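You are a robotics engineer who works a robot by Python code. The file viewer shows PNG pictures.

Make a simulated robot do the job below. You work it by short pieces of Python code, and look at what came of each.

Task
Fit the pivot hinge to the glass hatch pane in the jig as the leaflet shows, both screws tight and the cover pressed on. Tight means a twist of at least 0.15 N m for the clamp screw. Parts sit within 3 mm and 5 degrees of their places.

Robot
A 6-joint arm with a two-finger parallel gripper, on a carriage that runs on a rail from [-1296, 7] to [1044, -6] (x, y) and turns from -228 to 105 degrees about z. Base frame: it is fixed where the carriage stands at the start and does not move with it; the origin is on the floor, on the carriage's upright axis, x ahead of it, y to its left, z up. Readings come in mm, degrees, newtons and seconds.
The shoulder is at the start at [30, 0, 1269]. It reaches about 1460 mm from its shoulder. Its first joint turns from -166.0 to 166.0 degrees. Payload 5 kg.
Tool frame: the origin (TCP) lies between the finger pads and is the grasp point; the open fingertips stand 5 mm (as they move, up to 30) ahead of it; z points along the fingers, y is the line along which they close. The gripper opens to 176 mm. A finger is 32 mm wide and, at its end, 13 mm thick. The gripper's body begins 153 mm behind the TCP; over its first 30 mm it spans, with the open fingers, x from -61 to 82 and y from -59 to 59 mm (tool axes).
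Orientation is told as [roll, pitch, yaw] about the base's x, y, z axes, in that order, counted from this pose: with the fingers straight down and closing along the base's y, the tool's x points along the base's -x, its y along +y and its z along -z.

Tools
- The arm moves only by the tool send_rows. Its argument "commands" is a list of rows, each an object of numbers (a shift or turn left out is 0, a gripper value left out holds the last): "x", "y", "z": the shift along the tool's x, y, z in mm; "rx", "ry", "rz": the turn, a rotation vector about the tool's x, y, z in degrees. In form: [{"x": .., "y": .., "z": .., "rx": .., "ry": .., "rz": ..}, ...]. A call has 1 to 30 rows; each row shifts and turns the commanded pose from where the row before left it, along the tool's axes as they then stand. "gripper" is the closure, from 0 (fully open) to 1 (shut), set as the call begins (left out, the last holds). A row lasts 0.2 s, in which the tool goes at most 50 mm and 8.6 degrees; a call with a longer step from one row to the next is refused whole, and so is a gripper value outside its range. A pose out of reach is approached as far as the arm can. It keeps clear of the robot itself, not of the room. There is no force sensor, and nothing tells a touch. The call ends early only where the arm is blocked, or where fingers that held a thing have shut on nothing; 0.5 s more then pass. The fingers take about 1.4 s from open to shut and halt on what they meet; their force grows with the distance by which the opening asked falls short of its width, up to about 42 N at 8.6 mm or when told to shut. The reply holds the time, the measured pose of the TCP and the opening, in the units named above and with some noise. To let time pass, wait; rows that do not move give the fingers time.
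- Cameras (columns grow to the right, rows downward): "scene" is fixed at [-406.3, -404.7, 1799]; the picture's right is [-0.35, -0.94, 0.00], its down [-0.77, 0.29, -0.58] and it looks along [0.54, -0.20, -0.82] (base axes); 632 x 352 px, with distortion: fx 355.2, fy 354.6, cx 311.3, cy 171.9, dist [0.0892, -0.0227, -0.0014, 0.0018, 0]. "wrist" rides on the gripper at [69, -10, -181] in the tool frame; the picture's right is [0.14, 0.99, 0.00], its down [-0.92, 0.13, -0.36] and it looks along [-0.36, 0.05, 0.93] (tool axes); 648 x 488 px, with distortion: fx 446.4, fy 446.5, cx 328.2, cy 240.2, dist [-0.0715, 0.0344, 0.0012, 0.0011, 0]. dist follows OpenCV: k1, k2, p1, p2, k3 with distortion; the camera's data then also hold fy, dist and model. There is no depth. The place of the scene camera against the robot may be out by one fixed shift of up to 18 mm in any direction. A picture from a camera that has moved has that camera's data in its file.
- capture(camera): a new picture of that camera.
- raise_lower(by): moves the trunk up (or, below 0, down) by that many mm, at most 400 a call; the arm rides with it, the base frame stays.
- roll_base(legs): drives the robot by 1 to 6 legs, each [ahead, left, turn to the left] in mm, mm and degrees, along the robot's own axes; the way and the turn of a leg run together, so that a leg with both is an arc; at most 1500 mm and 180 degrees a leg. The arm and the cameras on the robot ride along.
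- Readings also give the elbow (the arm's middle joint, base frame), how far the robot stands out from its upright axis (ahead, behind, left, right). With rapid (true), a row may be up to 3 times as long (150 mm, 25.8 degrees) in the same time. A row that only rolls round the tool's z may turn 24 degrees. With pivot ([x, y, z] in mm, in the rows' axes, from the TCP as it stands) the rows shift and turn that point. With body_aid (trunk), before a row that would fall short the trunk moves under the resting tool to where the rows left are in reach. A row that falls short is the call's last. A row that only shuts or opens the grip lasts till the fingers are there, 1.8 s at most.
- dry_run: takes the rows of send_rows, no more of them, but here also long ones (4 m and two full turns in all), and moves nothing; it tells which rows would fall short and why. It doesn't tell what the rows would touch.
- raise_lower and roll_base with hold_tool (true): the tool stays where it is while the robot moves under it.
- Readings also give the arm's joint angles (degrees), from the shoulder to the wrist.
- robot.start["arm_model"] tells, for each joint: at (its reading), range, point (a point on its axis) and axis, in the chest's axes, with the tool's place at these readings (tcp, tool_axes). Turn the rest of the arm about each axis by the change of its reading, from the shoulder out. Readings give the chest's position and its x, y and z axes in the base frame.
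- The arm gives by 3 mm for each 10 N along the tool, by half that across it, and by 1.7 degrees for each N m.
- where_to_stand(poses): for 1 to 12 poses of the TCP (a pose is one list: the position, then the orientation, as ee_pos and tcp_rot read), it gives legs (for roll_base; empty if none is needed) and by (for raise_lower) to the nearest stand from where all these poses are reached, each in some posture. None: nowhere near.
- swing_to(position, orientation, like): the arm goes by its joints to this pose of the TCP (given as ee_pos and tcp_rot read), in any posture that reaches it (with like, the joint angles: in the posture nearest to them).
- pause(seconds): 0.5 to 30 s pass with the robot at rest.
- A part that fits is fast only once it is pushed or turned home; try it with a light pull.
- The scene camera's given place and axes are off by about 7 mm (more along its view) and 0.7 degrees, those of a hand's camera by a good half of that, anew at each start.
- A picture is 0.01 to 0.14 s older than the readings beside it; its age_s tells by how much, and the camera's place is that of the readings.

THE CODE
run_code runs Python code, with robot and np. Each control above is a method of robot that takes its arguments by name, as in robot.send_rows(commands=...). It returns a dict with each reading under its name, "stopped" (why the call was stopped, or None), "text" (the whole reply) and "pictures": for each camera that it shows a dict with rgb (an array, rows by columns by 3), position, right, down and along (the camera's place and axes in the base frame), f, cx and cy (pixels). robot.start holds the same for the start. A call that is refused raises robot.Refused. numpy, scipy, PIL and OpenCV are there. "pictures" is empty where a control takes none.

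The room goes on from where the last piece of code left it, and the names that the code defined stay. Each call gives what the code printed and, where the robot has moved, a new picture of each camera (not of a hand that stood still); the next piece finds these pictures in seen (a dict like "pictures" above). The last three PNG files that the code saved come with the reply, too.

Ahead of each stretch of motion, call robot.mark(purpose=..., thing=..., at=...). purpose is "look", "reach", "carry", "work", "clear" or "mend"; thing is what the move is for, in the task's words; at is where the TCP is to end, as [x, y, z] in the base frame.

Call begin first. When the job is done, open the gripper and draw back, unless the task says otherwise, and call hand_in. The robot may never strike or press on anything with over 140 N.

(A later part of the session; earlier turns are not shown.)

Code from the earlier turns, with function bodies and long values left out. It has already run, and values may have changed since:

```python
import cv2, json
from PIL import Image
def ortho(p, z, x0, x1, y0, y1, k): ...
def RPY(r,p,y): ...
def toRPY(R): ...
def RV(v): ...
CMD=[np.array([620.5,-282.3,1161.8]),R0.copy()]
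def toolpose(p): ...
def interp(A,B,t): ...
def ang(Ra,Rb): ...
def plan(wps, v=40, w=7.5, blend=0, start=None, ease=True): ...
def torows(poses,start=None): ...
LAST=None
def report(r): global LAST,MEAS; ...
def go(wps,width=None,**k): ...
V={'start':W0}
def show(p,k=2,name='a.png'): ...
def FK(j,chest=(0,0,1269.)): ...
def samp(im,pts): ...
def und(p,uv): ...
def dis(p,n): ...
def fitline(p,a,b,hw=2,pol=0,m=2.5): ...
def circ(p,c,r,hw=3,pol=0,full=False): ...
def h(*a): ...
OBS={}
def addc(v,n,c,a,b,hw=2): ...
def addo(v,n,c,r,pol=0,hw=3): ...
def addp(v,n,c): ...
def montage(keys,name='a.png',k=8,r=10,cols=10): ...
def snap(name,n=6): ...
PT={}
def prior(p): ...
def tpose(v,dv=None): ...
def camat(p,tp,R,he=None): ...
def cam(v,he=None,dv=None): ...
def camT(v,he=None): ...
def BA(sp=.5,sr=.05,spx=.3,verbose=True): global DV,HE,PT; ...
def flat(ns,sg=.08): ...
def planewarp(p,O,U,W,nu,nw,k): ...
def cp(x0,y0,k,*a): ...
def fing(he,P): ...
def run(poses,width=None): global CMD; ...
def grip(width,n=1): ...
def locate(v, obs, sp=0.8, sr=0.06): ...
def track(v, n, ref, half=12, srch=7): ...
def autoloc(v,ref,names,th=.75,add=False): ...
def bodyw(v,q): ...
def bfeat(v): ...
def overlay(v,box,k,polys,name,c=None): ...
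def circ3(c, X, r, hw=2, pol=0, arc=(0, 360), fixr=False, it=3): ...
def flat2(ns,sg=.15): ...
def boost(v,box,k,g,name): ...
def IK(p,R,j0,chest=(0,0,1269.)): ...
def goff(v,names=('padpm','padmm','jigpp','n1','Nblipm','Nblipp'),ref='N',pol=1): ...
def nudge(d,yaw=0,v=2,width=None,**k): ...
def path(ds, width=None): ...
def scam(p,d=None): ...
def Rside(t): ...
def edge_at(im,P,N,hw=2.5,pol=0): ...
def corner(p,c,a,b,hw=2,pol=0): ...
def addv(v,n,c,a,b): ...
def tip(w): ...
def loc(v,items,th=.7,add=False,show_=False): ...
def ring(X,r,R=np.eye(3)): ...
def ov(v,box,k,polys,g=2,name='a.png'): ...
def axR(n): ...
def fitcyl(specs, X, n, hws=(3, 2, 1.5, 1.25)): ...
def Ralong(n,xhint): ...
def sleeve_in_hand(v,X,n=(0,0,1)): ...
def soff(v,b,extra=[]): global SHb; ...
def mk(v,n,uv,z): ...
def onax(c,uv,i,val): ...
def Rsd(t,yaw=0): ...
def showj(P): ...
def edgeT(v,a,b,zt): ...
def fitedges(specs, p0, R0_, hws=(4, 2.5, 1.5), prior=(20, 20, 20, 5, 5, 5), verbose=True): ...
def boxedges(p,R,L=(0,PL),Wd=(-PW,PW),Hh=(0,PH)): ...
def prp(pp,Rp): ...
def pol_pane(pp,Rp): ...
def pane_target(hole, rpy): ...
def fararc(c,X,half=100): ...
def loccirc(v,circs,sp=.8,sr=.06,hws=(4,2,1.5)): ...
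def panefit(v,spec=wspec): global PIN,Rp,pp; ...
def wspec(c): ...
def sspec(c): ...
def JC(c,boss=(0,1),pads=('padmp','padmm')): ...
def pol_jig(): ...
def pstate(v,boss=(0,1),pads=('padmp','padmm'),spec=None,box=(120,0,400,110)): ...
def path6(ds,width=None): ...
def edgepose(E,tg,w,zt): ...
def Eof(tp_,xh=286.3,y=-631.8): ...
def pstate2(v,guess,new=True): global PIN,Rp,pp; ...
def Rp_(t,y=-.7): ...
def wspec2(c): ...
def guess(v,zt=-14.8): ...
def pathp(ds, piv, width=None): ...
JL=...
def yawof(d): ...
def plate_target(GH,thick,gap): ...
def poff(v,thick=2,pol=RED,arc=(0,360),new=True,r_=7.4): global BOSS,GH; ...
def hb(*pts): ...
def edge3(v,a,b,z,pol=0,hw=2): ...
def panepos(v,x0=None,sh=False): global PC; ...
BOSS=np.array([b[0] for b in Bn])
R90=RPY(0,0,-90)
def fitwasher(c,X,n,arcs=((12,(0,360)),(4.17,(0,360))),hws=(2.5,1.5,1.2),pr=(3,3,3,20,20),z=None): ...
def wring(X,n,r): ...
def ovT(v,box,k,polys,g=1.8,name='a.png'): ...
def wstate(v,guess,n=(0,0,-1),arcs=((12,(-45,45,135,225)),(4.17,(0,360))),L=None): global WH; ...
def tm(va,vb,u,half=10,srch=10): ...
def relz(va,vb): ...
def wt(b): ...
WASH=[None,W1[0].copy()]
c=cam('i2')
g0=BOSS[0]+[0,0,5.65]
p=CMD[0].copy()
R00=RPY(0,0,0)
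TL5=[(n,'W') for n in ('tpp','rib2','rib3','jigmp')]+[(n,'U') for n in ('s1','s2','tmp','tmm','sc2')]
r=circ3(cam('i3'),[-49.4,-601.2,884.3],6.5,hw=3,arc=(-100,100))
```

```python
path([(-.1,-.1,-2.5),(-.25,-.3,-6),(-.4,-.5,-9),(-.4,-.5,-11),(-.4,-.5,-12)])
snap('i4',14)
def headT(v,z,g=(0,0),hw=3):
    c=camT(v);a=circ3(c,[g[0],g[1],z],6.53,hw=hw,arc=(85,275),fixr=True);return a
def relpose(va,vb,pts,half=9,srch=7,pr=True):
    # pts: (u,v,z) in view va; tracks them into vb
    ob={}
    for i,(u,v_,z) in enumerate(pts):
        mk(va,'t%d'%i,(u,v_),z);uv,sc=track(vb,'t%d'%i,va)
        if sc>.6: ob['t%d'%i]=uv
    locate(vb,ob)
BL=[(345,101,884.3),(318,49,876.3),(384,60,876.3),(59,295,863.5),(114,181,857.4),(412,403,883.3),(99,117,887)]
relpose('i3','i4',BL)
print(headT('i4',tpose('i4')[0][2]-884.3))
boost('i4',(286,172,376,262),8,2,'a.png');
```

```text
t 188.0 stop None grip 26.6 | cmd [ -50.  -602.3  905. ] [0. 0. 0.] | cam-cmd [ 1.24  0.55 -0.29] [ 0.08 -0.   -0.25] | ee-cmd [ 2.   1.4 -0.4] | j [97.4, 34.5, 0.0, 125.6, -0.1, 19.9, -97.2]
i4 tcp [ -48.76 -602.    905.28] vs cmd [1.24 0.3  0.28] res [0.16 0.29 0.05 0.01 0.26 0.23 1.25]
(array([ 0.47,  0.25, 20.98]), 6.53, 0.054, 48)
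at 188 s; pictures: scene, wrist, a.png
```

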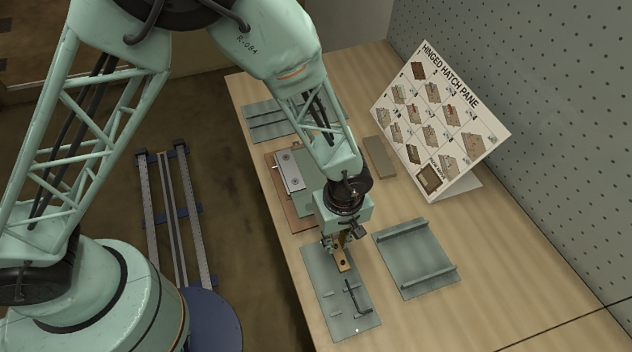

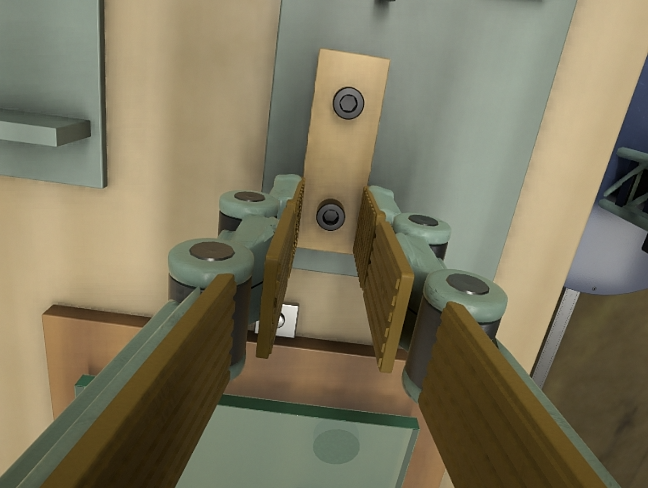

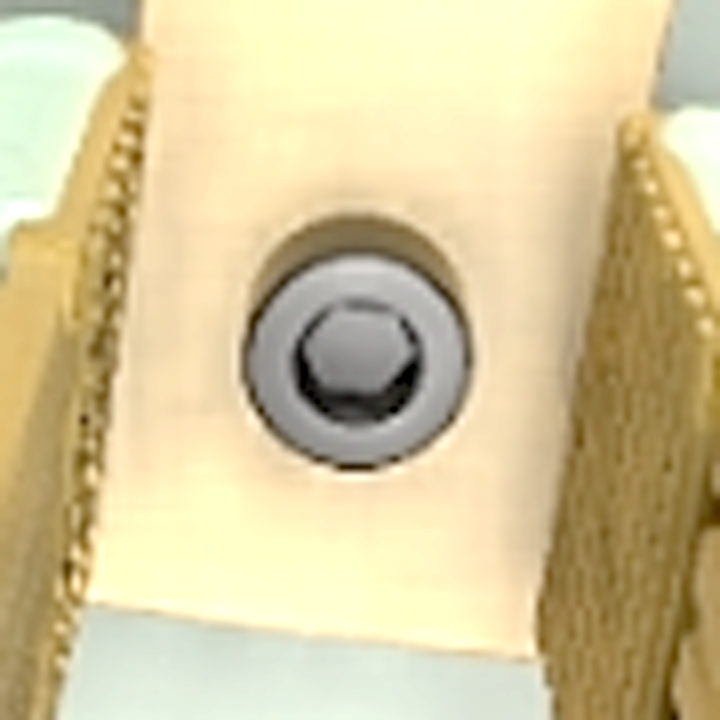

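```python
path([(-.1,0,-.5),(-.2,0,-.9),(-.2,0,-1.1)])
grip(7)
snap('i5',12);relpose('i3','i5',BL);ZH=tpose('i5')[0][2]-884.3;print(headT('i5',ZH))
robot.mark(purpose="carry",thing="first screw",at=[185.7,-562.6,934])
if 12<LAST['grip_width']<14.5:
    path([(0,0,1.5),(0,0,5),(0,0,11),(0,0,19),(0,0,28),(0,0,36)])
snap('i6',25);print(headT('i6',ZH))
Image.fromarray(np.hstack([boost(v,(300,180,360,240),12,2,None) for v in('i5','i6')])).save('a.png')
```

```text
t 189.0 stop None grip 26.6 | cmd [ -50.2 -602.3  903.9] [0. 0. 0.] | cam-cmd [ 1.3   1.63 -1.27] [ 0.01 -0.02 -0.18] | ee-cmd [ 0.6  1.1 -0.4] | j [97.5, 34.5, 0.0, 125.7, 0.0, 19.7, -97.4]
t 189.5 stop None grip 13.1 | cmd [ -50.2 -602.3  903.9] [0. 0. 0.] | cam-cmd [ 1.36  1.74 -1.38] [ 0.05 -0.01 -0.17] | ee-cmd [ 0.7  1.1 -0.5] | j [97.4, 34.5, 0.0, 125.7, 0.0, 19.8, -97.3]
i5 tcp [ -49.2  -601.38  904.31] vs cmd [1.   0.92 0.41] res [0.17 0.2  0.06 0.23 0.23 1.49]
(array([-0.1 ,  0.05, 20.01]), 6.53, 0.058, 36)
t 191.2 stop None grip 13.1 | cmd [ -50.2 -602.3  939.9] [0. 0. 0.] | cam-cmd [ 0.6  -1.33  0.31] [ 0.1   0.01 -0.2 ] | ee-cmd [ 1.5 -1.5  0. ] | j [97.4, 31.4, 0.0, 124.7, 0.0, 23.9, -97.3]
(array([-0.03, -0.02, 20.01]), 6.53, 0.058, 40)
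at 191 s; pictures: scene, wrist, a.png
```

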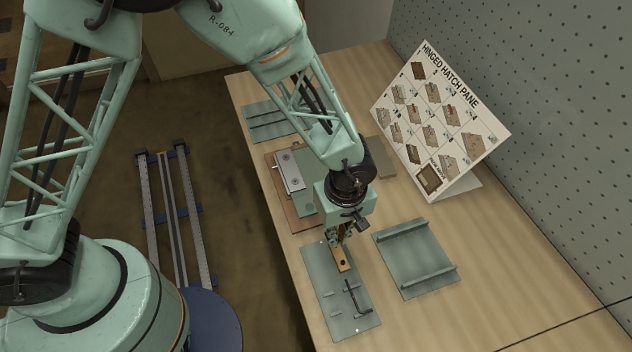

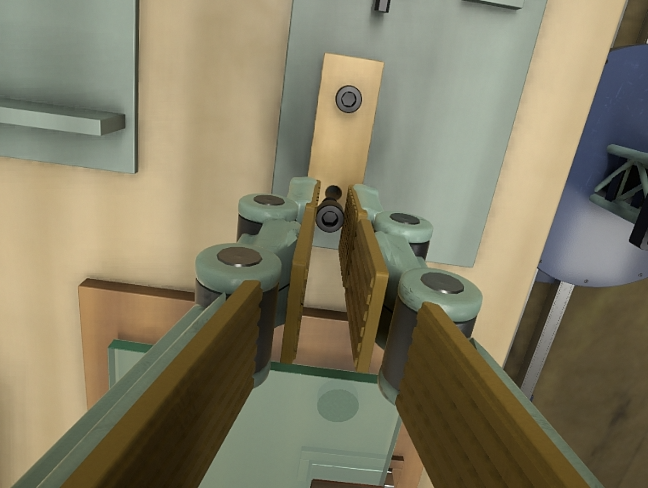

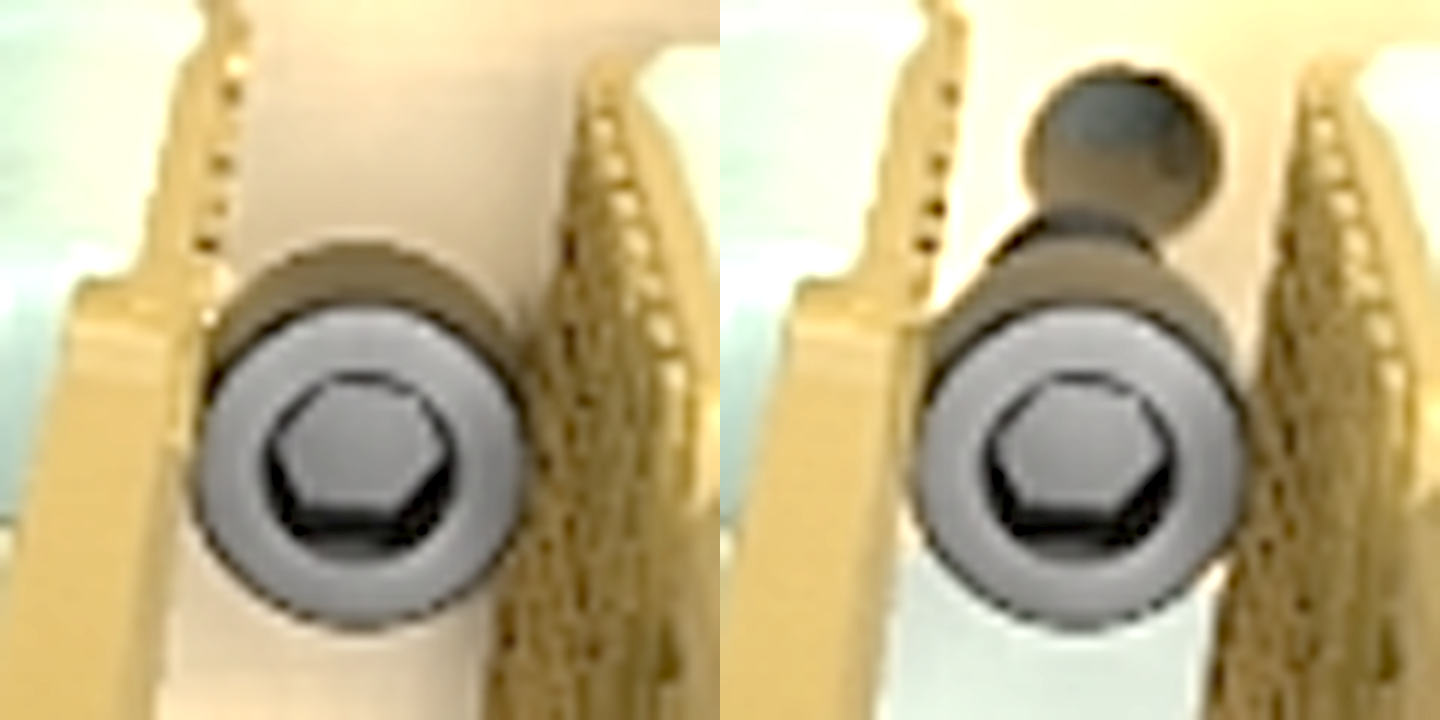

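```python
ims=[]
for L_,r_ in ((12,4),(14,4),(16,3.4)):
    ims.append(ovT('i6',(310,185,350,235),14,[(ring([0,0,ZH],6.5),(0,255,255)),(ring([0,0,ZH+8],6.5),(0,255,0)),(ring([0,0,ZH+8+L_],r_),(255,0,255))],g=1.5,name=None))
Image.fromarray(np.hstack(ims)).save('a.png')
print(circ3(camT('i6'),[0,0,ZH+8],6.5,arc=[-75,-35,35,70],fixr=True,hw=1.5),circ3(camT('i5'),[0,0,ZH+8],6.5,arc=(-70,70),fixr=True,hw=1.5))
im=V['C']['rgb'];Image.fromarray(np.rot90(cv2.resize(im[148:180,462:500],None,fx=20,fy=20,interpolation=cv2.INTER_CUBIC),2).astype(np.uint8)).save('b.png')
```

```text
(array([-0.13, -0.  , 28.01]), 6.5, 0.06, 19) (array([-0.08, -0.03, 28.01]), 6.5, 0.058, 32)
at 191 s; pictures: a.png, b.png
```

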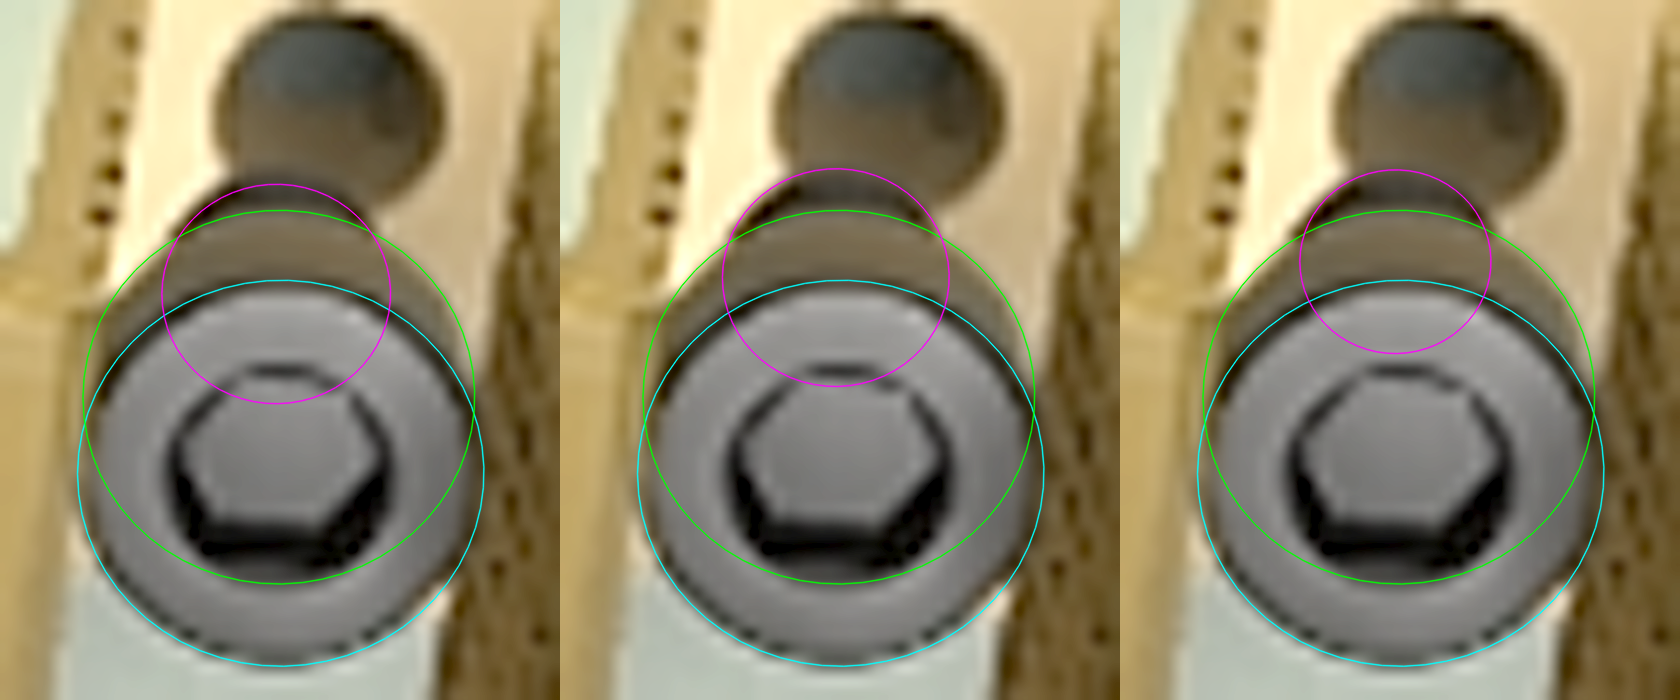

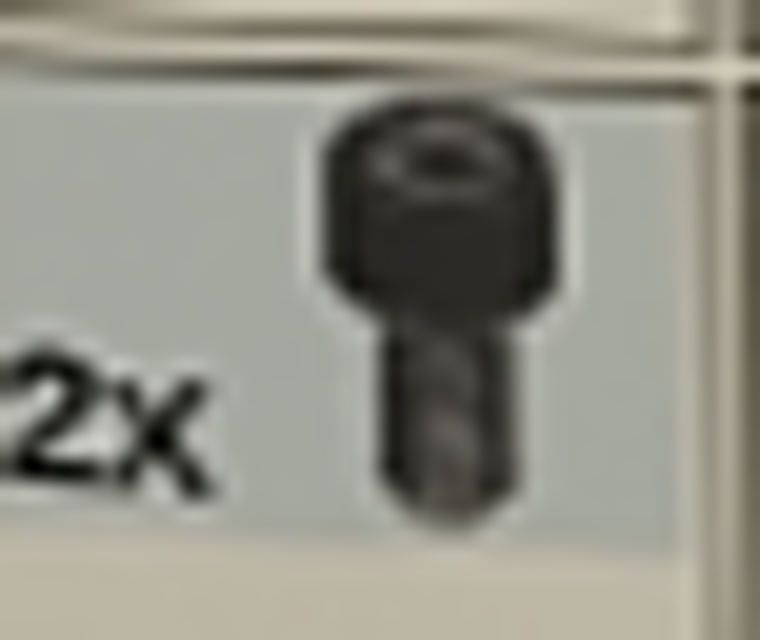

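```python
p=CMD[0].copy();RS=RPY(0,0,90)
T=np.array([185.7,-562.65,942.5]);off=np.array([1.0,.5,-.3])
go([(p+[8,1,20],RPY(0,0,6)),(T+[-12,-2,20],RPY(0,0,82)),(T-off+[0,0,4.5],RS)],v=45,w=8.3,blend=20)
path([(0,0,-2),(0,0,-3.4),(0,0,-4.2),(0,0,-4.5)])
snap('i7',20);print(JL);loc('i7',JL,th=.55)
show(V['i7'],name='a.png')
```

```text
t 194.0 stop None grip 13.1 | cmd [ 184.7  -563.15  947.3 ] [ 0.  0. 90.] | cam-cmd [ 2.46 -0.9  -1.23] [-0.07  0.27 -0.34] | ee-cmd [ 2.5  -0.45 -0.4 ] | j [74.3, 29.8, 0.0, 127.4, -0.7, 22.8, -163.5]
t 195.0 stop None grip 13.1 | cmd [ 184.7  -563.15  942.8 ] [ 0.  0. 90.] | cam-cmd [ 4.15  0.75 -0.83] [ 0.01  0.32 -0.38] | ee-cmd [4.3  0.05 0.4 ] | j [74.2, 30.1, 0.0, 127.6, -0.6, 22.3, -163.3]
[('jigmp', 'a4'), ('n1', 'a4'), ('tabL', 'a4'), ('tabR', 'a4'), ('n5', 'a4'), ('n6', 'a4'), ('jigpp', 'N'), ('jigmm', 'U'), ('g2hm', 'B'), ('trays', 'B'), ('jigpm', 'B')]
['jigmp', 'tabL', 'tabR', 'jigpp'] i7 tcp [ 188.2  -563.32  943.17] vs cmd [ 3.5  -0.17  0.37] res [0.15 0.23 0.47 0.61]
at 195 s; pictures: scene, wrist, a.png
```

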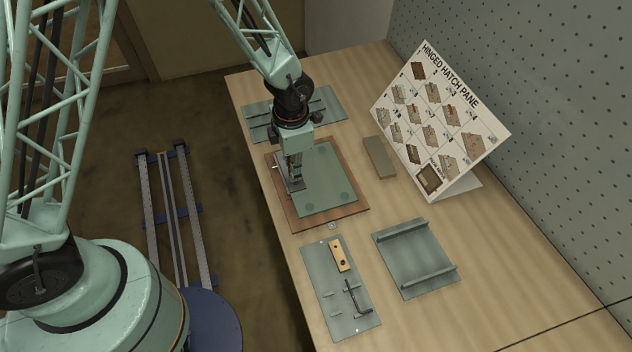

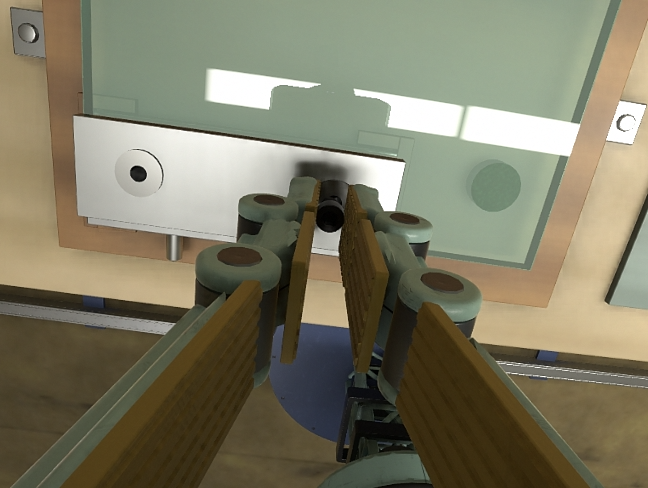

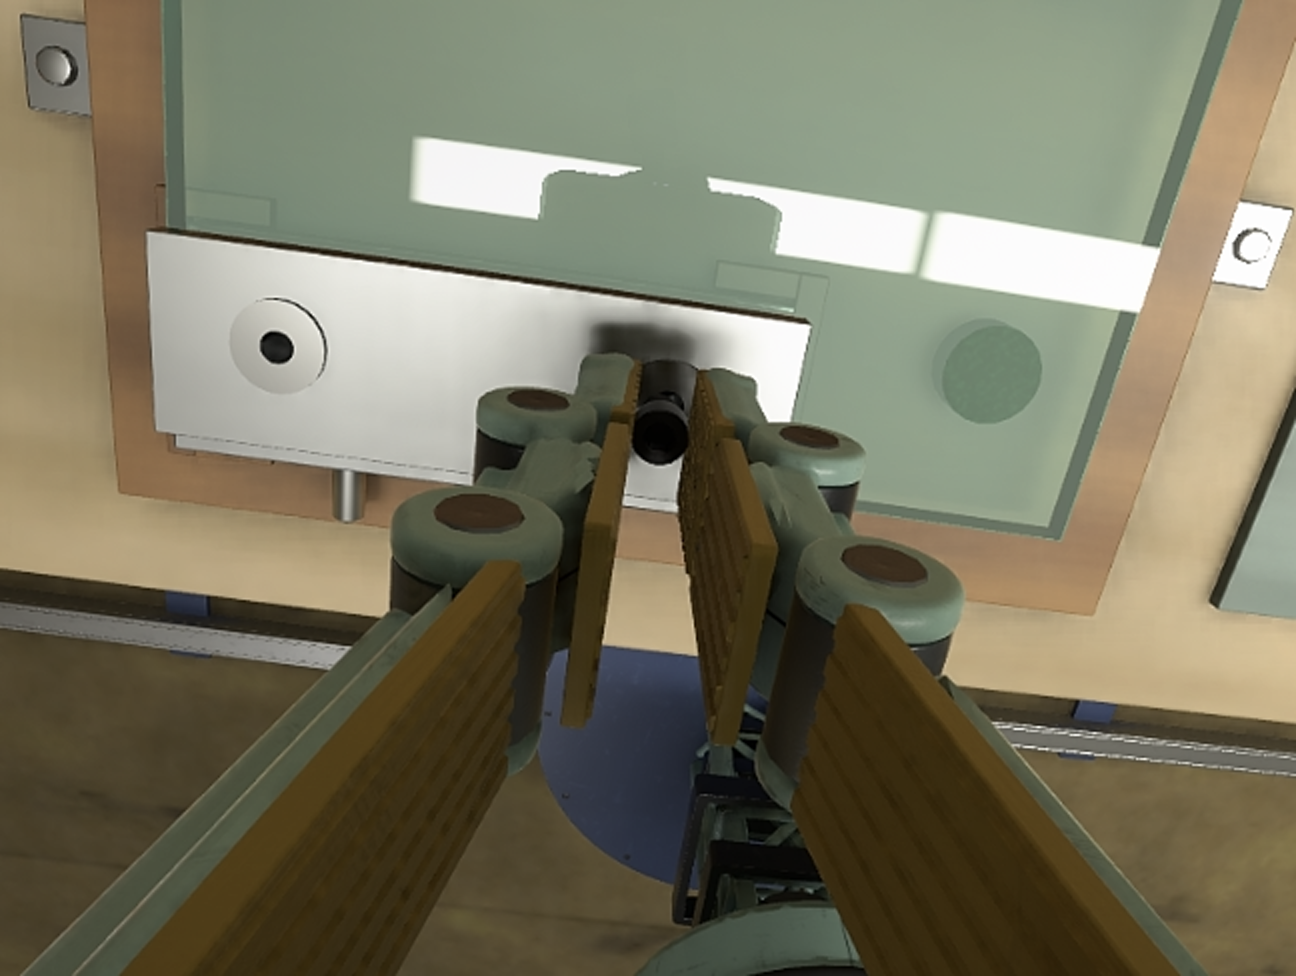

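```python
ZW=896.1
c=cam('i7')
for z in (895.75,896.1,896.5):
    print(z,'far washer: i7',circ3(c,[284,-565,z],4.17,fixr=True,hw=3)[0],'i2',circ3(cam('i2'),[284,-565,z],4.17,fixr=True,hw=3)[0],'h5',circ3(cam('h5'),[284,-565,z],4.17,fixr=True,hw=3)[0],'near: i2',circ3(cam('i2'),[185.7,-562.8,z],4.17,fixr=True)[0],'i7',circ3(c,[185.7,-562.8,z],12,fixr=True,arc=(240,300))[0])
def sstate(v,k,new=True,L=None):
    if new: snap(v,20)
    loc(v,L or JL,th=.55);p,R=tpose(v);hT=headT(v,ZH);tp=p+R@(hT[0]+[0,0,22])
    print('head in tool',hT[0],hT[2],'shank end',tp,'to washer',(WASH[k]-tp)[:2],'to boss',(BOSS[k]-tp)[:2],'rpy',toRPY(R))
    Image.fromarray(np.hstack([boost(v,(302,172,362,238),11,3,None),ov(v,(302,172,362,238),11,[(ring(WASH[k],12),(0,255,255)),(ring(WASH[k],4.17),(0,255,255)),(ring(tp+[0,0,.7],4),(255,0,255))],g=3,name=None)])).save('a.png')
WASH[0]=np.array([185.7,-562.7,ZW]);sstate('i7',0,False)
```

```text
895.75 far washer: i7 [ 284.42 -565.17  895.75] i2 [ 284.28 -565.4   895.75] h5 [ 283.59 -565.2   895.75] near: i2 [ 185.71 -562.8   895.75] i7 [ 185.4  -562.99  895.75]
896.1 far washer: i7 [ 284.29 -565.27  896.1 ] i2 [ 284.08 -565.28  896.1 ] h5 [ 283.62 -565.09  896.1 ] near: i2 [ 185.69 -562.68  896.1 ] i7 [ 185.52 -563.1   896.1 ]
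896.5 far washer: i7 [ 284.12 -565.38  896.5 ] i2 [ 283.87 -565.15  896.5 ] h5 [ 283.65 -564.97  896.5 ] near: i2 [ 185.66 -562.55  896.5 ] i7 [ 185.55 -563.21  896.5 ]
['jigmp', 'tabL', 'tabR', 'jigpp'] i7 tcp [ 188.18 -563.34  943.17] vs cmd [ 3.48 -0.19  0.37] res [0.26 0.27 0.37 0.43]
head in tool [ 0.11 -0.   20.01] 0.055 shank end [ 187.96 -563.42  901.16] to washer [-2.26  0.72] to boss [-2.26  1.03] rpy [ 0.29 -0.04 89.63]
at 195 s; pictures: a.png
```

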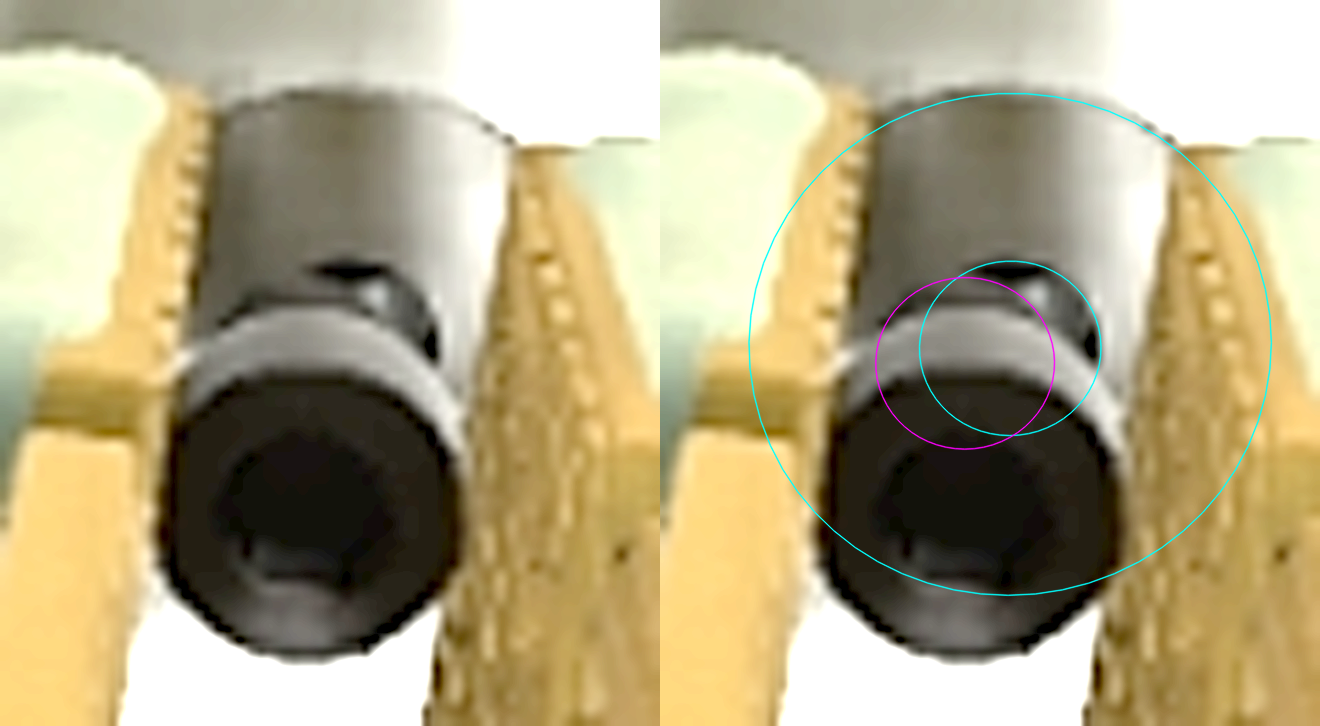

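```python
d=np.array([-1.7,.4,-1.5])
path([tuple(d*k) for k in (.3,.6,.85,1)])
sstate('i8',0)
```

```text
t 195.9 stop None grip 13.1 | cmd [ 183.   -562.75  941.3 ] [ 0.  0. 90.] | cam-cmd [ 2.28 -0.11 -0.16] [-0.07  0.19 -0.41] | ee-cmd [ 2.   -1.25  0.6 ] | j [74.5, 30.2, 0.0, 127.8, -0.4, 22.0, -163.8]
['jigmp', 'tabL', 'tabR', 'jigpp'] i8 tcp [ 184.85 -563.33  941.71] vs cmd [ 1.85 -0.58  0.41] res [0.25 0.39 0.29 0.48]
head in tool [ 0.07 -0.01 20.01] 0.068 shank end [ 184.73 -563.42  899.7 ] to washer [0.97 0.72] to boss [0.97 1.04] rpy [ 0.17  0.03 89.63]
at 196 s; pictures: scene, wrist, a.png
```

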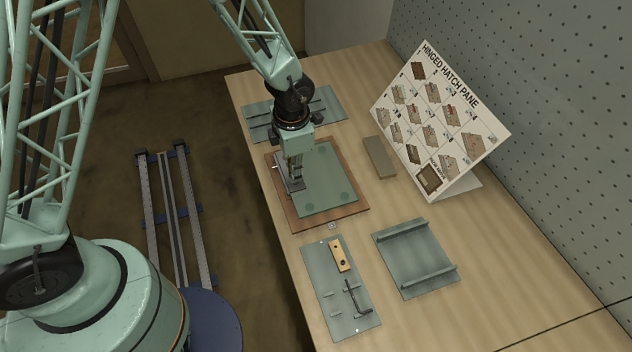

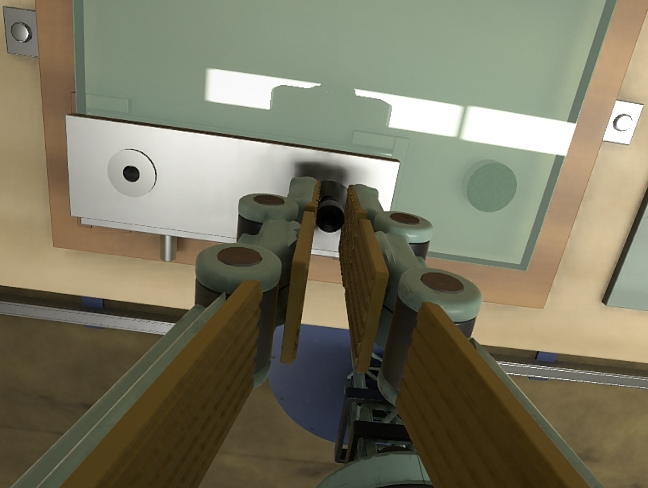

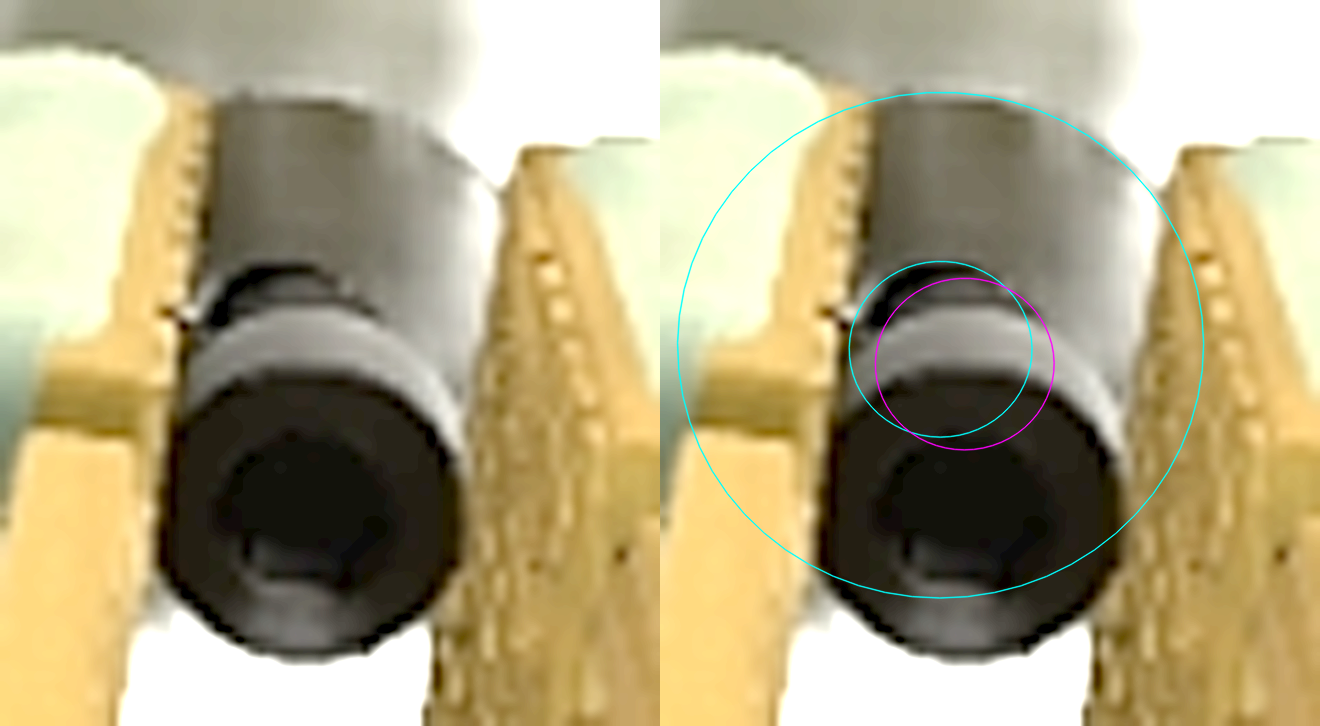

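```python
d=np.array([.45,.55,-1.0])
path([tuple(d*k) for k in (.3,.6,.85,1)])
sstate('i9',0)
```

```text
t 196.8 stop None grip 13.1 | cmd [ 183.45 -562.2   940.3 ] [ 0.  0. 90.] | cam-cmd [2.12 0.53 0.64] [-0.08  0.21 -0.45] | ee-cmd [1.25 0.2  1.2 ] | j [74.5, 30.2, 0.0, 127.9, -0.5, 21.9, -163.7]
['jigmp', 'tabL', 'tabR', 'jigpp'] i9 tcp [ 185.08 -562.2   941.2 ] vs cmd [1.63 0.   0.9 ] res [0.31 0.48 0.35 0.55]
head in tool [ 0.07 -0.   20.01] 0.055 shank end [ 184.96 -562.29  899.19] to washer [ 0.74 -0.41] to boss [ 0.74 -0.09] rpy [ 0.17  0.04 89.61]
at 197 s; pictures: scene, wrist, a.png
```

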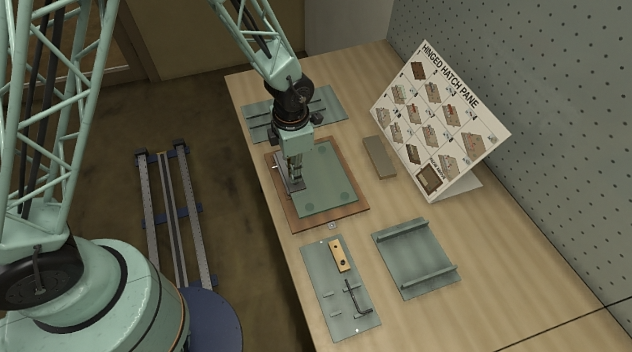

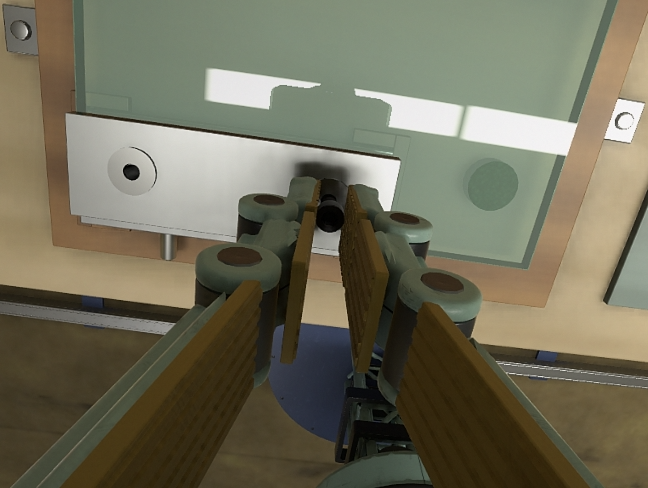

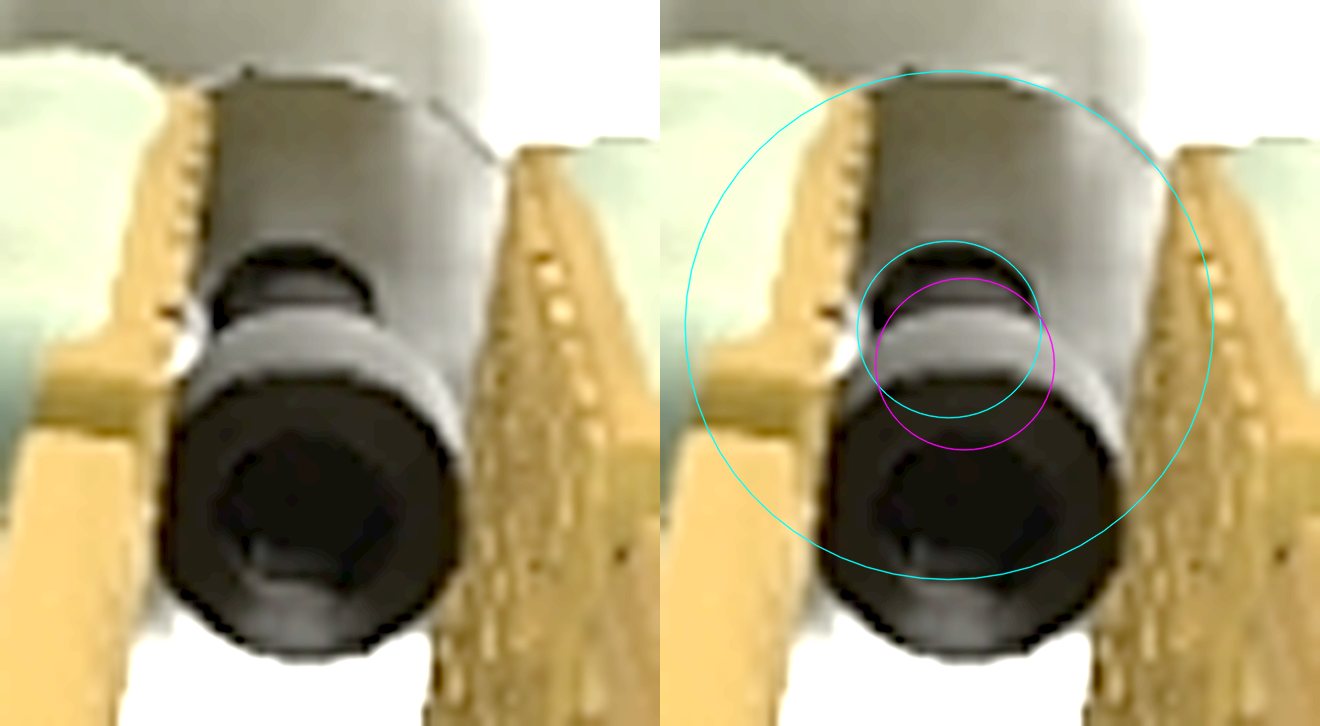

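```python
path([(.15,-.05,-.7),(.25,-.1,-1.6),(.25,-.1,-2.6),(.25,-.1,-3.6),(.25,-.1,-4.6),(.25,-.1,-5.5),(.25,-.1,-6)])
sstate('j1',0)
```

```text
t 198.3 stop None grip 13.1 | cmd [ 183.7 -562.3  934.3] [ 0.  0. 90.] | cam-cmd [ 1.46 -0.18  1.48] [-0.04  0.17 -0.33] | ee-cmd [2.3 0.1 0.4] | j [74.5, 30.8, 0.0, 128.0, -0.5, 21.3, -163.7]
['jigmp', 'tabL', 'tabR', 'jigpp'] j1 tcp [ 185.07 -562.49  935.14] vs cmd [ 1.37 -0.19  0.84] res [0.19 0.33 0.49 0.52]
head in tool [ 0.01  0.   20.01] 0.069 shank end [ 184.97 -562.5   893.13] to washer [ 0.73 -0.2 ] to boss [0.73 0.12] rpy [ 0.14  0.01 89.66]
at 198 s; pictures: scene, wrist, a.png
```

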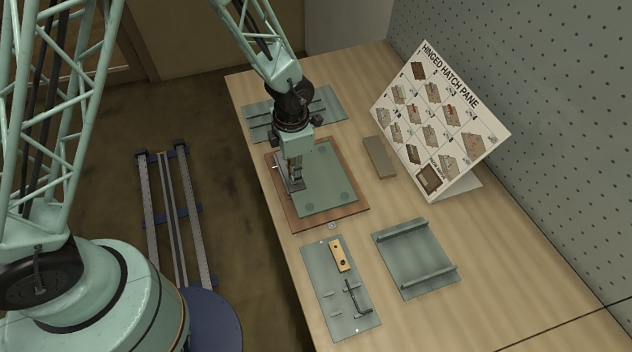

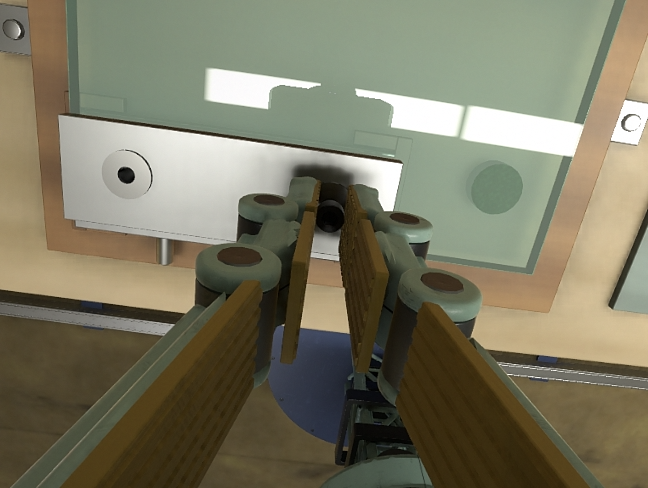

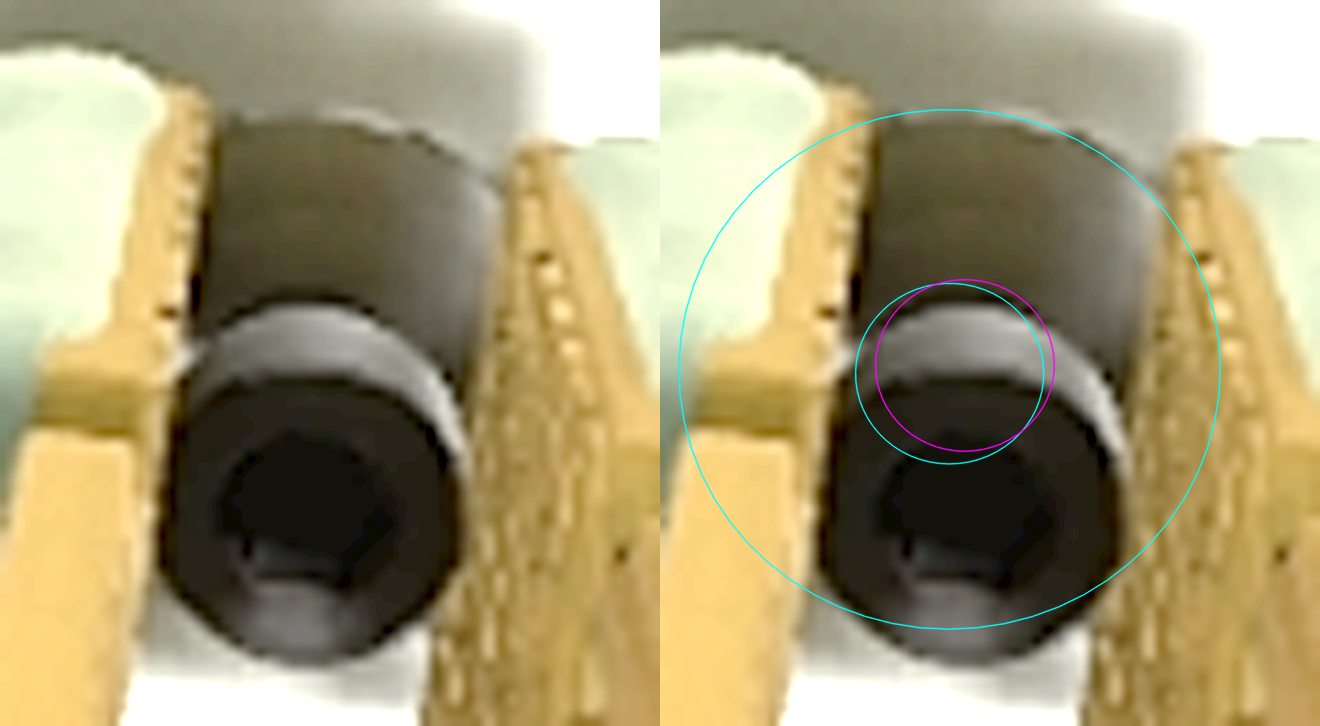

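```python
path([(.3,0,-.3),(.5,.05,-.9),(.55,.05,-1.8),(.55,.05,-2.8),(.55,.05,-3.8),(.55,.05,-4.6),(.55,.05,-5.1)])
sstate('j2',0)
```

```text
t 200.0 stop None grip 13.1 | cmd [ 184.25 -562.25  929.2 ] [ 0.  0. 90.] | cam-cmd [0.34 0.61 0.23] [ 0.09  0.09 -0.4 ] | ee-cmd [ 1.45 -0.55  0.2 ] | j [74.5, 31.2, 0.0, 128.1, -0.3, 20.7, -163.9]
['jigmp', 'jigpp'] j2 tcp [ 185.55 -562.52  930.34] vs cmd [ 1.3  -0.27  1.14] res [0.12 0.11]
head in tool [ 0.06  0.08 20.01] 0.119 shank end [ 185.42 -562.51  888.33] to washer [ 0.28 -0.19] to boss [0.28 0.12] rpy [ 0.06 -0.1  89.64]
at 200 s; pictures: scene, wrist, a.png
```

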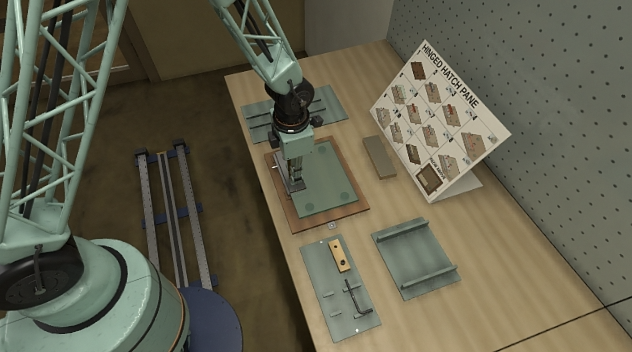

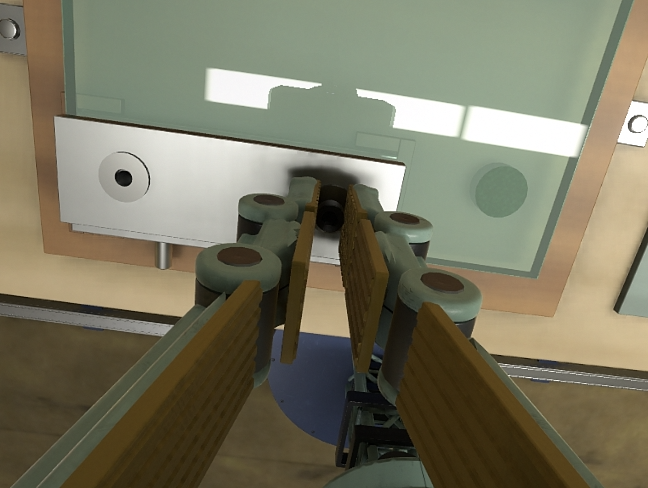

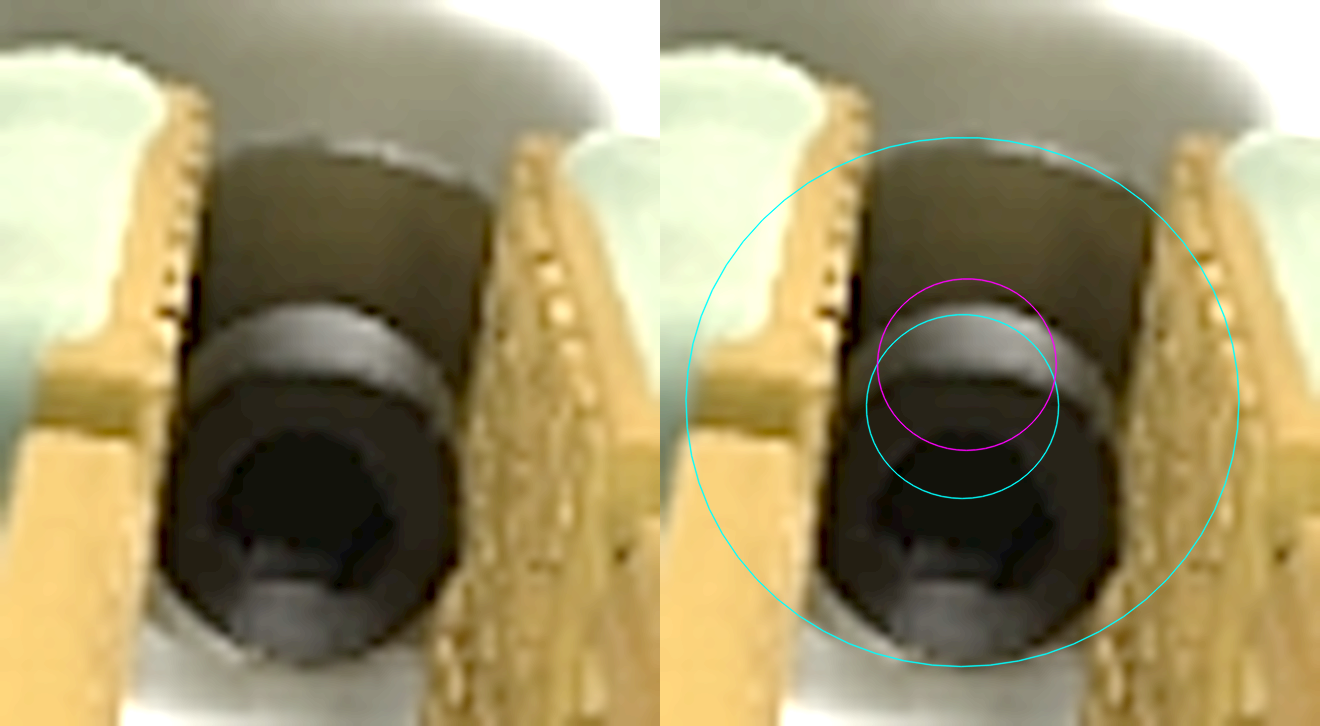

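```python
c=cam('i9');KL=[]
for n,uv,z in [('k_tabR',(20.5,30),857),('k_tabL',(625.5,121),857),('k_jpp',(53,245),863.4),('k_jmp',(545,306),863.4),('k_pl1',(66,113),894),('k_pl2',(399.5,160),894),('k_pl3',(71,215),894),('k_w',(131,171.5),896.2),('k_pane',(527,269),883.3),('k_tpp',(604,302),857.3)]:
    mk('i9',n,uv,z);KL.append((n,'i9'));print(n,PT[n])
loc('j1',KL,th=.6);loc('j2',KL,th=.6)
path([(0.05,0,-.6),(.1,0,-1.3),(.1,0,-1.8),(.1,0,-2.1)])
sstate('j3',0,L=KL)
```

```text
k_tabR [ 358.38 -623.98  857.  ]
k_tabL [  22.33 -622.18  857.  ]
k_jpp [ 346.47 -504.34  863.4 ]
k_jmp [  36.15 -503.32  863.4 ]
k_pl1 [ 316.05 -589.46  894.  ]
k_pl2 [ 153.68 -587.79  894.  ]
k_pl3 [ 316.83 -537.57  894.  ]
k_w [ 283.95 -565.27  896.2 ]
k_pane [  67.13 -534.99  883.3 ]
k_tpp [  -6.89 -508.29  857.3 ]
['k_tabR', 'k_tabL', 'k_jpp', 'k_jmp', 'k_pl1', 'k_pl2', 'k_pl3', 'k_w', 'k_pane', 'k_tpp'] j1 tcp [ 185.07 -562.44  935.17] vs cmd [ 1.37 -0.14  0.87] res [0.15 0.09 0.26 0.19 0.19 0.2  0.26 0.03 0.05 0.03]
['k_jpp', 'k_jmp', 'k_pl1', 'k_pl2', 'k_pl3', 'k_w', 'k_pane', 'k_tpp'] j2 tcp [ 185.61 -562.66  930.43] vs cmd [ 1.36 -0.41  1.23] res [0.17 0.21 0.2  0.01 0.28 0.13 0.22 0.05]
t 201.1 stop None grip 13.1 | cmd [ 184.35 -562.25  927.1 ] [ 0.  0. 90.] | cam-cmd [0.17 0.65 2.23] [ 0.01  0.13 -0.44] | ee-cmd [ 1.35 -0.45  2.2 ] | j [74.4, 31.2, 0.0, 128.1, -0.5, 20.6, -163.7]
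['k_jpp', 'k_jmp', 'k_pl1', 'k_pl2', 'k_pl3', 'k_w', 'k_pane', 'k_tpp'] j3 tcp [ 185.62 -562.59  930.44] vs cmd [ 1.27 -0.34  3.34] res [0.05 0.18 0.1  0.12 0.3  0.21 0.1  0.11]
head in tool [ 0.08  0.09 20.01] 0.135 shank end [ 185.46 -562.68  888.43] to washer [ 0.24 -0.02] to boss [0.24 0.29] rpy [ 0.1   0.   89.56]
at 201 s; pictures: scene, wrist, a.png
```

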